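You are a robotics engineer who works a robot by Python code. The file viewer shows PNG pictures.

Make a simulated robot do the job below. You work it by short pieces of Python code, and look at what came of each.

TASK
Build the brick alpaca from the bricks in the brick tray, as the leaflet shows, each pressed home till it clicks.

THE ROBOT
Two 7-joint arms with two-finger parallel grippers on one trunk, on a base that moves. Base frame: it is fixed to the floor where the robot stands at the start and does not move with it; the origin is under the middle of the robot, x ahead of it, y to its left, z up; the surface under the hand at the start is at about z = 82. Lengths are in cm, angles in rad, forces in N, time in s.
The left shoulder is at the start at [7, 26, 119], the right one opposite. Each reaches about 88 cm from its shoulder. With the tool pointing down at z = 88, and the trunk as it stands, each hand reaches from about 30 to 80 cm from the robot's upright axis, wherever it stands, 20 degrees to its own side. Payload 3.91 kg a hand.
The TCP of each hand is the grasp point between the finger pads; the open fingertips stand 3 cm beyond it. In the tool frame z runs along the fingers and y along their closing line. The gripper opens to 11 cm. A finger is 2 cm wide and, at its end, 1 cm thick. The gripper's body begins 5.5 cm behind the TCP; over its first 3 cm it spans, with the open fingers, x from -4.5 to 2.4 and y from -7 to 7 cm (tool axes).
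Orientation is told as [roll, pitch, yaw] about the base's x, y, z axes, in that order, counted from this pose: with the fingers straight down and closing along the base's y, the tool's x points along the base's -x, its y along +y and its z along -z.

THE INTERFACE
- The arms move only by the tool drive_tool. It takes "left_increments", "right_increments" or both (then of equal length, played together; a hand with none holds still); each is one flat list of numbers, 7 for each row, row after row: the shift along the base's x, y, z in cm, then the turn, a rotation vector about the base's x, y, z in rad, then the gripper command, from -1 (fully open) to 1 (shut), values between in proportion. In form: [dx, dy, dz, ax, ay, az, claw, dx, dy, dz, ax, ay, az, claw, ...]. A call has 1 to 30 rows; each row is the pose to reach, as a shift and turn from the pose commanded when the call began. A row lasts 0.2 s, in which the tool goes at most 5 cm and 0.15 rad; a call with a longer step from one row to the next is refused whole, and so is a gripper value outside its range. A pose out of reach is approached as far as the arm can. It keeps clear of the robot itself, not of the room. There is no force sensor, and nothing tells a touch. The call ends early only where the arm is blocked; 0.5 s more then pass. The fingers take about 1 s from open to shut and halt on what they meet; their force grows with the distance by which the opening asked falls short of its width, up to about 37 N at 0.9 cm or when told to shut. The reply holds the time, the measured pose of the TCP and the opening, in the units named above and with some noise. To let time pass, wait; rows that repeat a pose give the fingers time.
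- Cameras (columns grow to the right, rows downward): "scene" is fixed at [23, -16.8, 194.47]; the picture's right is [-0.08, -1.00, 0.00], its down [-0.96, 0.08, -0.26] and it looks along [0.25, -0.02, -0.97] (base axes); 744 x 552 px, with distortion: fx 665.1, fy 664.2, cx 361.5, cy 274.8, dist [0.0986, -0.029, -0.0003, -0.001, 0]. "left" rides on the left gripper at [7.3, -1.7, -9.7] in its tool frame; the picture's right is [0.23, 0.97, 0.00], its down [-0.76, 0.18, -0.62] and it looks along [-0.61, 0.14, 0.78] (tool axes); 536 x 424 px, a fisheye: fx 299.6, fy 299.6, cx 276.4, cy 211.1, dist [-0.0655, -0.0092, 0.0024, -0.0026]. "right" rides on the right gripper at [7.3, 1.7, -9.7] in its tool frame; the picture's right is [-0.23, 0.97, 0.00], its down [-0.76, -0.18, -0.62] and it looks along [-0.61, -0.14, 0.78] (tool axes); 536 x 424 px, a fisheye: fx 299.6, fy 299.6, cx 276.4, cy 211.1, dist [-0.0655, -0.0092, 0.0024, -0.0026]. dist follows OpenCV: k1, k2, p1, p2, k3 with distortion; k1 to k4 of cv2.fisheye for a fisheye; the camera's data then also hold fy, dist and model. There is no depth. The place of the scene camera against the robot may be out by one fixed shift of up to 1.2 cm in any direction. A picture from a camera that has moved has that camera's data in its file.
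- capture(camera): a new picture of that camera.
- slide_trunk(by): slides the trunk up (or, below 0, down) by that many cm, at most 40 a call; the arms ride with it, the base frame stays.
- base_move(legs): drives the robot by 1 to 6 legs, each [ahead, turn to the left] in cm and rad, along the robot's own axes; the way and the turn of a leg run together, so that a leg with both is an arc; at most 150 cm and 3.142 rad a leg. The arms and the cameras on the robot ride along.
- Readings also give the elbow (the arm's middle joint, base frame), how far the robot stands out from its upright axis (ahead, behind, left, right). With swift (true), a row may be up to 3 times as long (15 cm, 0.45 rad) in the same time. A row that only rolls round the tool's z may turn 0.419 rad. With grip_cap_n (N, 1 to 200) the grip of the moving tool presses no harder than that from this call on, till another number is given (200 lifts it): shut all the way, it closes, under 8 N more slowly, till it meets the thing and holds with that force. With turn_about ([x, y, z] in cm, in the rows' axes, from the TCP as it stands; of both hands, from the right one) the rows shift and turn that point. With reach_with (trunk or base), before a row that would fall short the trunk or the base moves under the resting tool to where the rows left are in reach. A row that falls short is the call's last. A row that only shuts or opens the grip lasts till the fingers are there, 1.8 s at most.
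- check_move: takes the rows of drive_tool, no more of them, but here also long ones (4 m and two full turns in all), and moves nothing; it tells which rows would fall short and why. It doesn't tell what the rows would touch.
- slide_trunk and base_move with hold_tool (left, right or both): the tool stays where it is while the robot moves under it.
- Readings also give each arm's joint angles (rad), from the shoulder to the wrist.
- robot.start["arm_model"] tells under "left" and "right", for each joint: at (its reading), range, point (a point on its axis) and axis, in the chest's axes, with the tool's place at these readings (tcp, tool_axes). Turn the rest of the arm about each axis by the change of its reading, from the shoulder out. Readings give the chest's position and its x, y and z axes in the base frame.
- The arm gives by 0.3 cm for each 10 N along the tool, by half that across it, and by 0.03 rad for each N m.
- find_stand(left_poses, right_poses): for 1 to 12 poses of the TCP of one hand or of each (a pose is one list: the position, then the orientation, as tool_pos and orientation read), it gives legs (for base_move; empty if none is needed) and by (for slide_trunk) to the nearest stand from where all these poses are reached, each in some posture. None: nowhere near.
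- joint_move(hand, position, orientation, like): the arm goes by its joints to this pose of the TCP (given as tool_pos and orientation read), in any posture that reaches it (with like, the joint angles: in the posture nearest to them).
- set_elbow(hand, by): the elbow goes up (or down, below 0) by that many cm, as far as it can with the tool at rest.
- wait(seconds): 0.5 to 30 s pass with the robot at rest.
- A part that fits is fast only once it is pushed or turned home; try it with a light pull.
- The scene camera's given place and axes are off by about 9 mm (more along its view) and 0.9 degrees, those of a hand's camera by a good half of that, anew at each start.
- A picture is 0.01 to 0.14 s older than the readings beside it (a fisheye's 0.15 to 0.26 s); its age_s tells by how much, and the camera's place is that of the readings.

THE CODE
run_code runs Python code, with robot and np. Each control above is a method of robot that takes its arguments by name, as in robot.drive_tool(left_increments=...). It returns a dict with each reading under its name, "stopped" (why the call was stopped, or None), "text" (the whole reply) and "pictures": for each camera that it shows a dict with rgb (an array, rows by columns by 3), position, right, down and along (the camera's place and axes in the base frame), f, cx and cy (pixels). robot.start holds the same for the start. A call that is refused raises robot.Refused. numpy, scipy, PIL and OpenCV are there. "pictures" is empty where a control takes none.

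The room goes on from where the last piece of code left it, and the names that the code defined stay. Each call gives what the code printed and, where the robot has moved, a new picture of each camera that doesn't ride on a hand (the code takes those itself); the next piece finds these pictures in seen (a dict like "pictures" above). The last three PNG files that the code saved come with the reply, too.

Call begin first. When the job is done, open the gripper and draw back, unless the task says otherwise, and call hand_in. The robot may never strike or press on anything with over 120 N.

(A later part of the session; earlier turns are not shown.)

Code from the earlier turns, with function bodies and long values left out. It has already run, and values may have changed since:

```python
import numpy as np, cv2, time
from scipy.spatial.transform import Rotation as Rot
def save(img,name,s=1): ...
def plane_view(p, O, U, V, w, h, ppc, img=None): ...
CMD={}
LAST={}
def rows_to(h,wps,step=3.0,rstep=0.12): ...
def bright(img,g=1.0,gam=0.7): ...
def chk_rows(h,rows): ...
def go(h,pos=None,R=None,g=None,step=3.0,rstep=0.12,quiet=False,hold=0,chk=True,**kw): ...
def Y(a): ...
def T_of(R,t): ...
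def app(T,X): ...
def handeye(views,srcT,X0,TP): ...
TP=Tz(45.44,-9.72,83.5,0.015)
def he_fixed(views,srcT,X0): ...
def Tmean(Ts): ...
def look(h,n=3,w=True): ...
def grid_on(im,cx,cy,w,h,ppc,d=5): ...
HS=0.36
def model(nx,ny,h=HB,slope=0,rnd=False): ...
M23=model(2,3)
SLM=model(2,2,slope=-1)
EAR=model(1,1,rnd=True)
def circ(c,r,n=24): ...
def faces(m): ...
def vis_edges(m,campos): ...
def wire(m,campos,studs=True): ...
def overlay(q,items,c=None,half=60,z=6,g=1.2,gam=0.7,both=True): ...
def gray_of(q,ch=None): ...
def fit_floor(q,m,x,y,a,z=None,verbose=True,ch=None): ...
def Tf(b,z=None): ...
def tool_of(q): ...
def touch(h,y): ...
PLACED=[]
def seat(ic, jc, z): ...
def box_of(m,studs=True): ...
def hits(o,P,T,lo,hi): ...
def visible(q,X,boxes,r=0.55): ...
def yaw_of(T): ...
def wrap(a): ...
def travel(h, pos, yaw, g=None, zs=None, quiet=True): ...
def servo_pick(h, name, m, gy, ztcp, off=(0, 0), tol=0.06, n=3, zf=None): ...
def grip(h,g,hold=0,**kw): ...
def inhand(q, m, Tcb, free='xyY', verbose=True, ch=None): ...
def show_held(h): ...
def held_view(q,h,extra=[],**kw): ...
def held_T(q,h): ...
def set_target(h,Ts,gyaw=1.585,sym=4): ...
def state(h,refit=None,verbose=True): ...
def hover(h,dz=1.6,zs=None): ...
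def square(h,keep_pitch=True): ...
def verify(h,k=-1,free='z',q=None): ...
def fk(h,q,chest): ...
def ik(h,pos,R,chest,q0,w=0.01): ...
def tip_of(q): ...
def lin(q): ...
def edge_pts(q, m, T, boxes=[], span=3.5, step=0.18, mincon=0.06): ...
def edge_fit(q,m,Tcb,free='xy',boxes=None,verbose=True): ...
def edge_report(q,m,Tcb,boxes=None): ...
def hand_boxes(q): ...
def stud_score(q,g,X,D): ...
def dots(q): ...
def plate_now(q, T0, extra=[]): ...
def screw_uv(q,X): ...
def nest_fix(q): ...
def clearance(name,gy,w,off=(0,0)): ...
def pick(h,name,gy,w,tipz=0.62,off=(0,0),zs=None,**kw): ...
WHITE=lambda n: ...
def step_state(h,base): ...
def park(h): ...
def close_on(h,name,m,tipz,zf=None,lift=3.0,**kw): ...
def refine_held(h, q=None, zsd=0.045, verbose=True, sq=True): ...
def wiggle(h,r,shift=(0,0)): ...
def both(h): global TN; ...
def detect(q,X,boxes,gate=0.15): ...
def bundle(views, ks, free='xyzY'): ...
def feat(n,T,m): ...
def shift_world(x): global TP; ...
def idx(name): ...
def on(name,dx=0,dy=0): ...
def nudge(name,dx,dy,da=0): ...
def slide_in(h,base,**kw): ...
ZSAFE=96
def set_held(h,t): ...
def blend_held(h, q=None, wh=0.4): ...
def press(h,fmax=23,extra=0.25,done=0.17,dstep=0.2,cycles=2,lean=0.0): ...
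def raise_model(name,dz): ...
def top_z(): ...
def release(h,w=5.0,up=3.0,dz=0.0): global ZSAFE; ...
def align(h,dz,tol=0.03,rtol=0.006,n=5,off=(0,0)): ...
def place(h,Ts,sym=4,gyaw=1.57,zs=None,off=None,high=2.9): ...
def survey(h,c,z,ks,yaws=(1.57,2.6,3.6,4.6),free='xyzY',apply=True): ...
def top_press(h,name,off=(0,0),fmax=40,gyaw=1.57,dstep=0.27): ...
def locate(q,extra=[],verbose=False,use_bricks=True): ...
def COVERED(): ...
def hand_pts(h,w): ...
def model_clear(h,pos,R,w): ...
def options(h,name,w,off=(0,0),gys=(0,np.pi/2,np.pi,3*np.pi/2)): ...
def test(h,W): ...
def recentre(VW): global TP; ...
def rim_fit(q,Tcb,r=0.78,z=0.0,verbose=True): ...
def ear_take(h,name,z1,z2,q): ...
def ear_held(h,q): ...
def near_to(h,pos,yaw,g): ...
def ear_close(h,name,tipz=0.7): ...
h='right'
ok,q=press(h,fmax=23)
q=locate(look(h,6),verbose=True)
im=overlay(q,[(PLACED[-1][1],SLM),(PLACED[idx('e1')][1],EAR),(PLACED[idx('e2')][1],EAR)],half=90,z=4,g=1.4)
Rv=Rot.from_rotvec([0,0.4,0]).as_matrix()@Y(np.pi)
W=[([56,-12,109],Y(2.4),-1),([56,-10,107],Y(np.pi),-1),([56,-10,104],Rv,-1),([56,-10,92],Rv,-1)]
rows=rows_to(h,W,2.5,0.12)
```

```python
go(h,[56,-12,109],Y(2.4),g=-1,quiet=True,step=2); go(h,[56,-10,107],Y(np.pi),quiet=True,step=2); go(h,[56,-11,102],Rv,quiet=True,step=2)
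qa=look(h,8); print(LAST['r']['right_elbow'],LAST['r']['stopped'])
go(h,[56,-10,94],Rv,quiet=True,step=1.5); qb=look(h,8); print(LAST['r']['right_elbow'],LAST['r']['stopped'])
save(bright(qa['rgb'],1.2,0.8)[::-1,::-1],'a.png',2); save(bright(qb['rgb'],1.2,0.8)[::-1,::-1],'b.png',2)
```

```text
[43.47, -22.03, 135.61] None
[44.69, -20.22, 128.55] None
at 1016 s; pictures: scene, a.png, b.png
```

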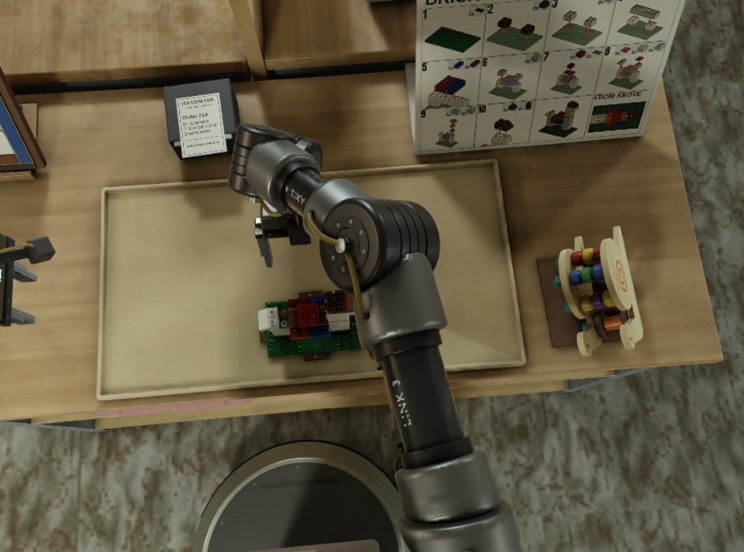

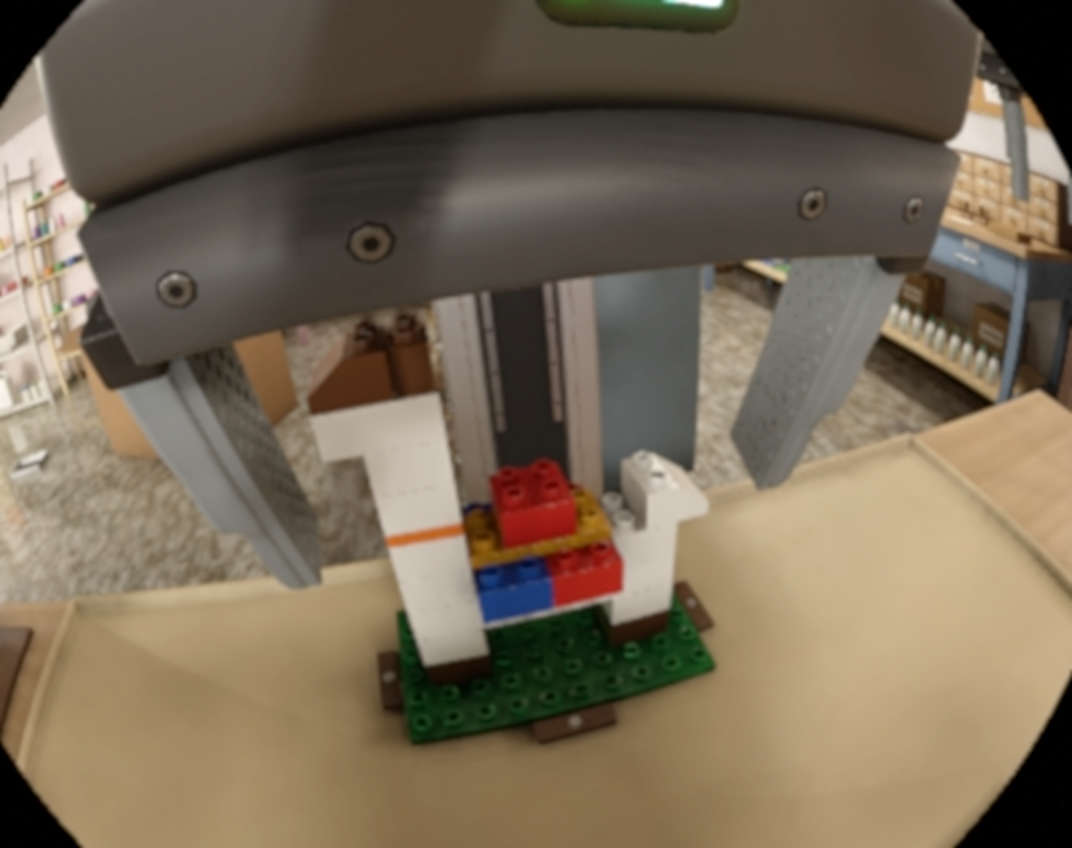

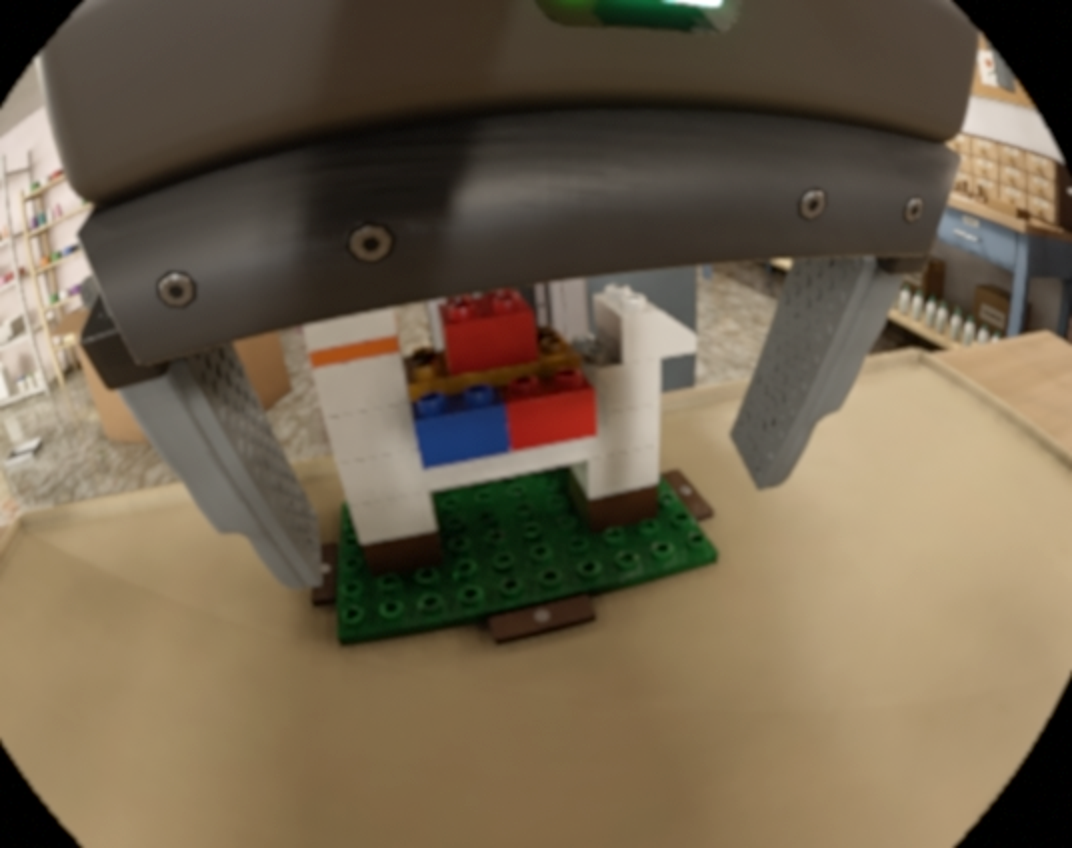

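```python
go(h,[54.5,-14,102.0],Rv,quiet=True,step=1.5); qc=look(h,8)
print(model_clear(h,CMD[h][0],Rv,11))
EDG=[]
outs=[]
for qq in (qb,qa,qc):
    ql=locate(qq,verbose=True); ppc=34
    O=app(TP,[1.58,-9.5,19.0])[0]; U=TP[:3,1]; V=-TP[:3,2]
    im=np.ascontiguousarray(bright(plane_view(ql,O,U,V,18,20.5,ppc),1.25,0.8))
    for k,zz in enumerate([0,1.92,3.84,5.76,7.68,9.6,10.24,12.16,14.08,16.0,17.92]):
        v=int(round((19.0-(zz-HS))*ppc)); cv2.line(im,(30,v),(85,v),(0,255,255),1); cv2.line(im,(560,v),(600,v),(0,255,255),1)
    outs.append(im)
save(np.hstack(outs),'a.png')
```

```text
(5.67, 'bsl')
studs 26 res 0.33 edge pts 0 0 shift [ 0.089  0.14   0.105 -0.002  0.001 -0.003]
studs 19 res 0.30 edge pts 0 0 shift [ 0.095  0.132  0.077 -0.     0.002 -0.002]
studs 16 res 0.28 edge pts 0 0 shift [ 0.117  0.123  0.084  0.004  0.002 -0.   ]
at 1018 s; pictures: scene, a.png
```

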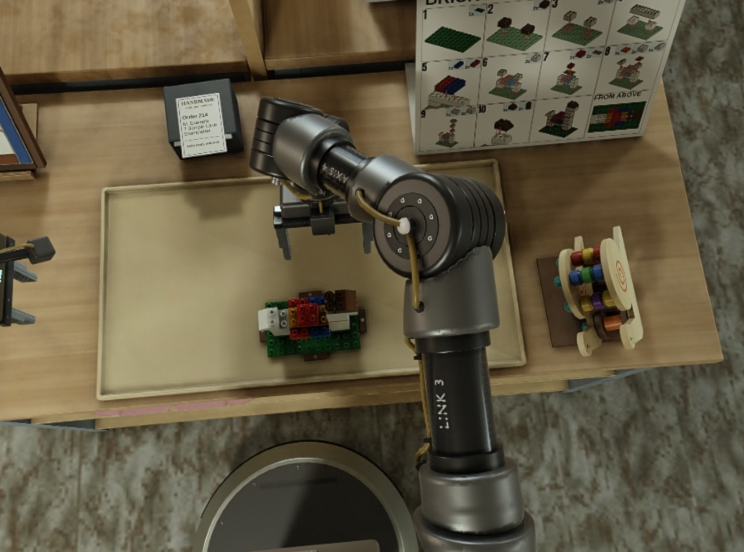

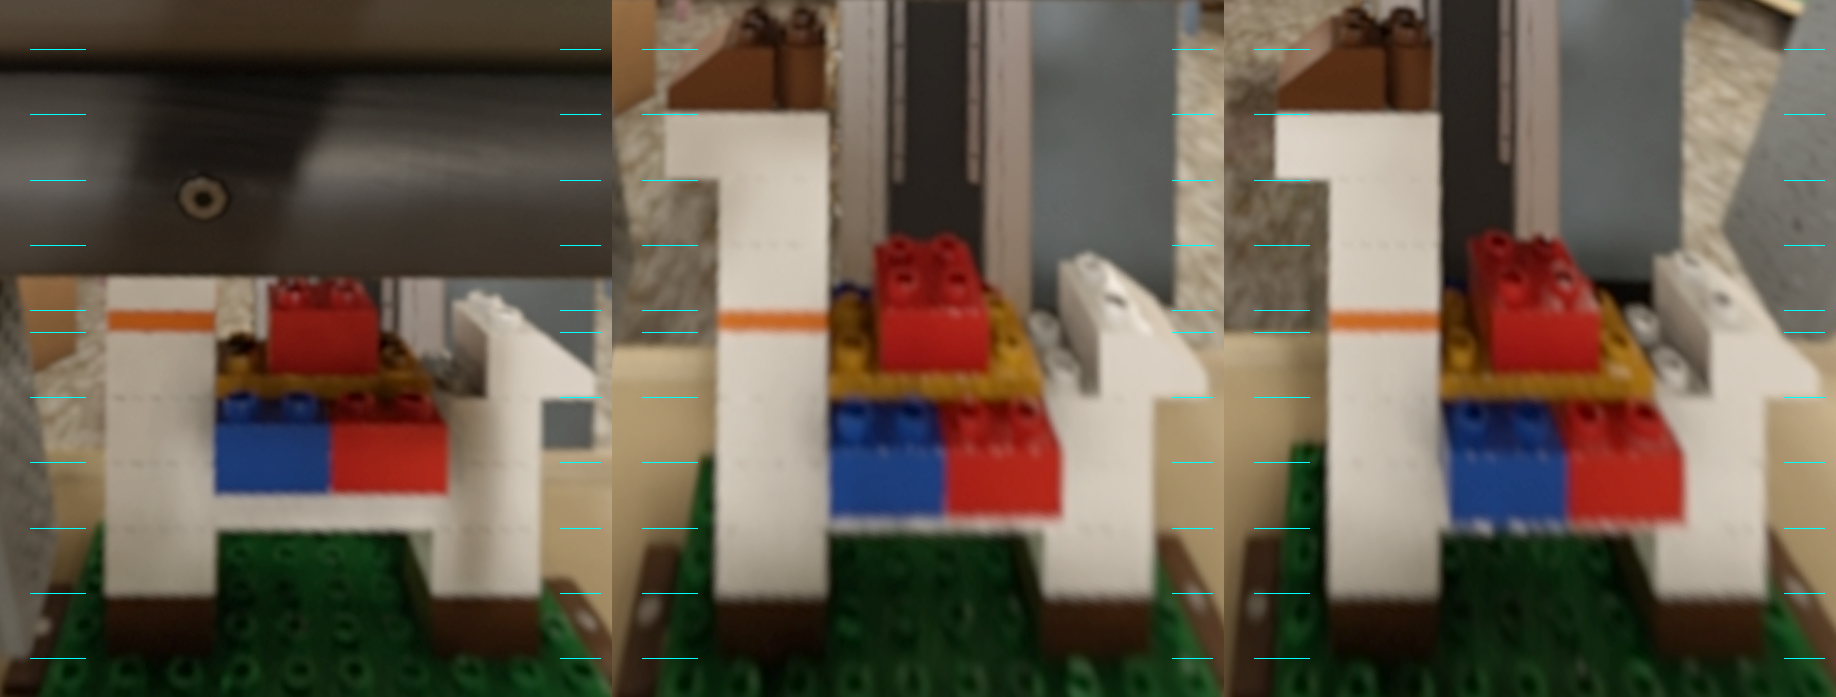

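```python
go(h,[56,-14,110],Y(np.pi),quiet=True,step=2)
travel(h,[46,-40,112],1.57,g=-1,zs=111)
grip('left',-1,hold=1)
robot.wait(seconds=2)
p=robot.capture(camera='scene')['pictures']['scene']; p0=robot.start['pictures']['scene']
save(np.hstack([p0['rgb'],p['rgb']]),'s.png')
ims=[robot.capture(camera='scene')['pictures']['scene']['rgb'].astype(float) for k in range(6)]
im=np.mean(ims,0).astype(np.uint8); save(bright(im[270:380,240:390],1.3,0.8),'b.png',6)
print(LAST['r']['text'])
```

```text
t: 1024.4
left_tool_pos: [47.88, 26.85, 109.36]
left_orientation: [0.002, 0.001, 1.571]
left_width: 10.99
left_joint angles: [2.152, 0.632, -2.094, 2.026, -1.225, 0.346, -1.808]
left_elbow: [34.81, 46.24, 142.09]
right_tool_pos: [46.0, -39.86, 112.17]
right_orientation: [-0.003, 0.0, 1.566]
right_width: 10.98
right_joint angles: [2.349, 0.894, -2.274, 1.986, -1.33, 0.391, 0.977]
right_elbow: [26.65, -54.03, 142.43]
left joints allow a turn about the tool's z of: [1.222, -4.712]
trunk travel left (down, up): [-76.8, 17.2]
robot x, y, heading: [-0.18, -0.16, 0.005]
stands out: [54.9, 28.4, 54.0, 62.2]
chest position: [0.08, -0.05, 125.74]
chest axes: [[1.0, 0.0, -0.0002], [0.0, 1.0, 0.0], [0.0002, 0.0, 1.0]]
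at 1026 s; pictures: scene, s.png, b.png
```

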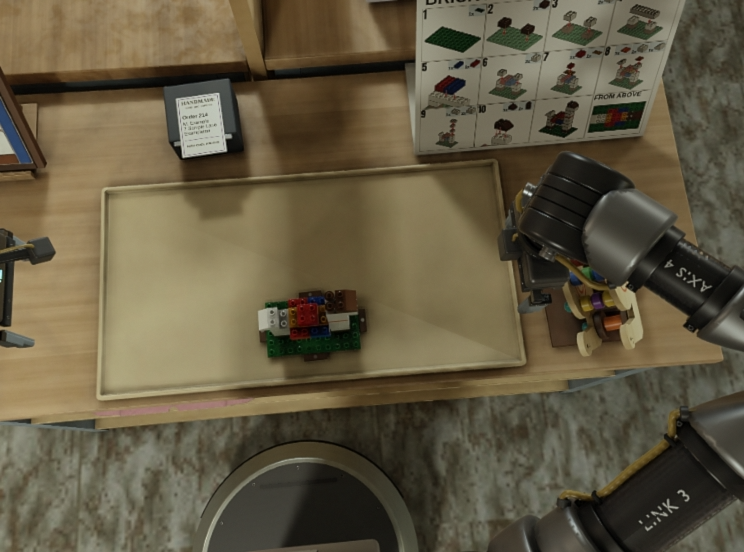

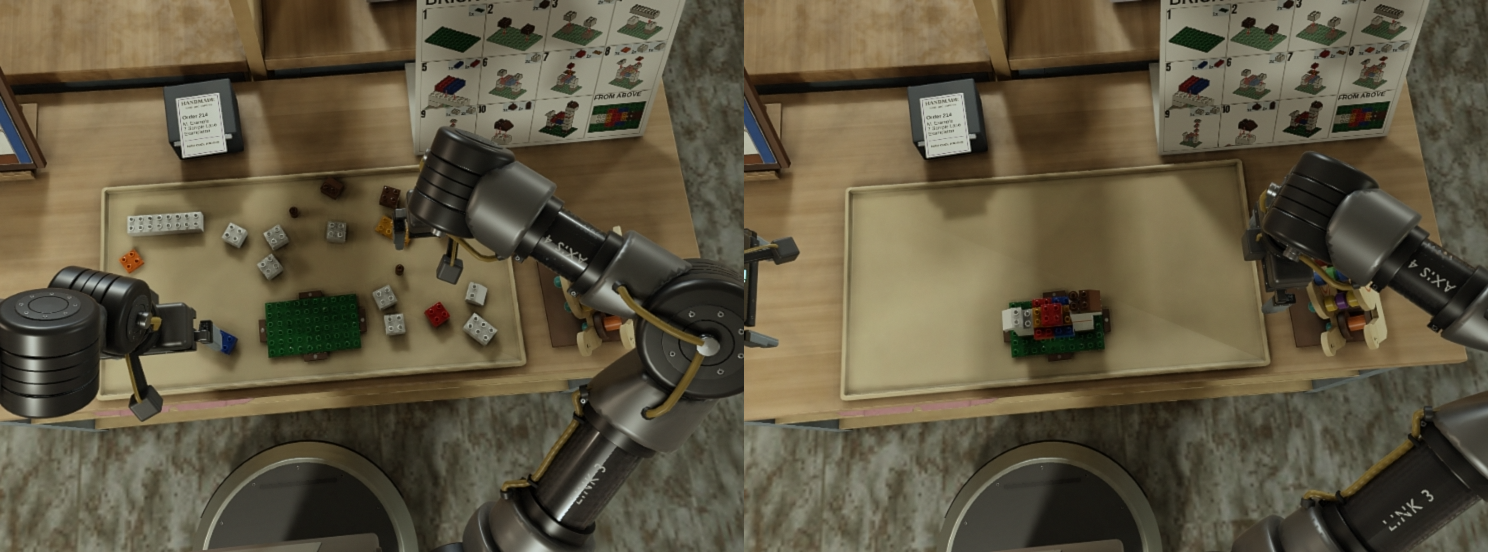

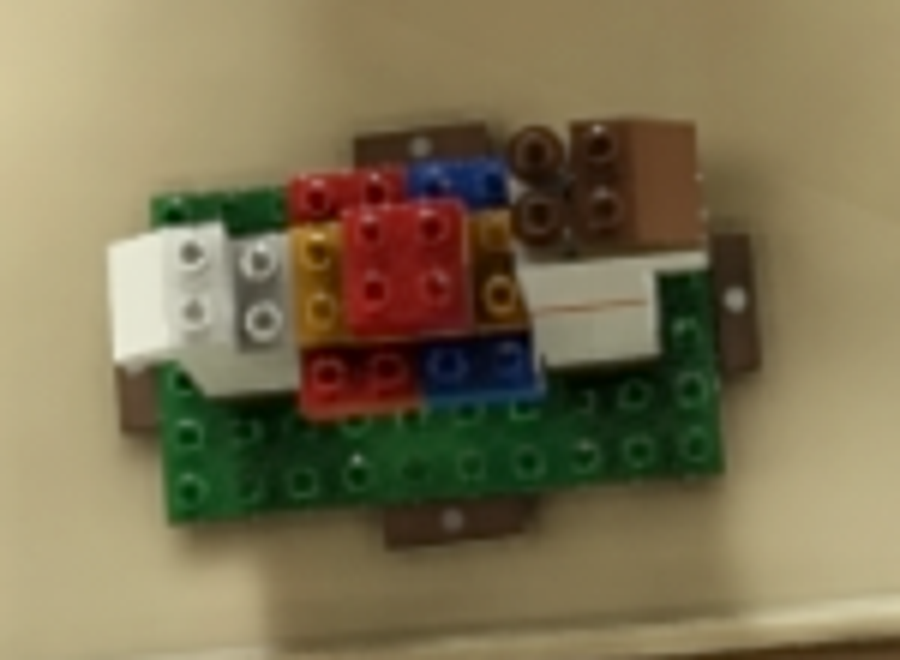

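Request:
hand_in()

```text
Handed in.
```

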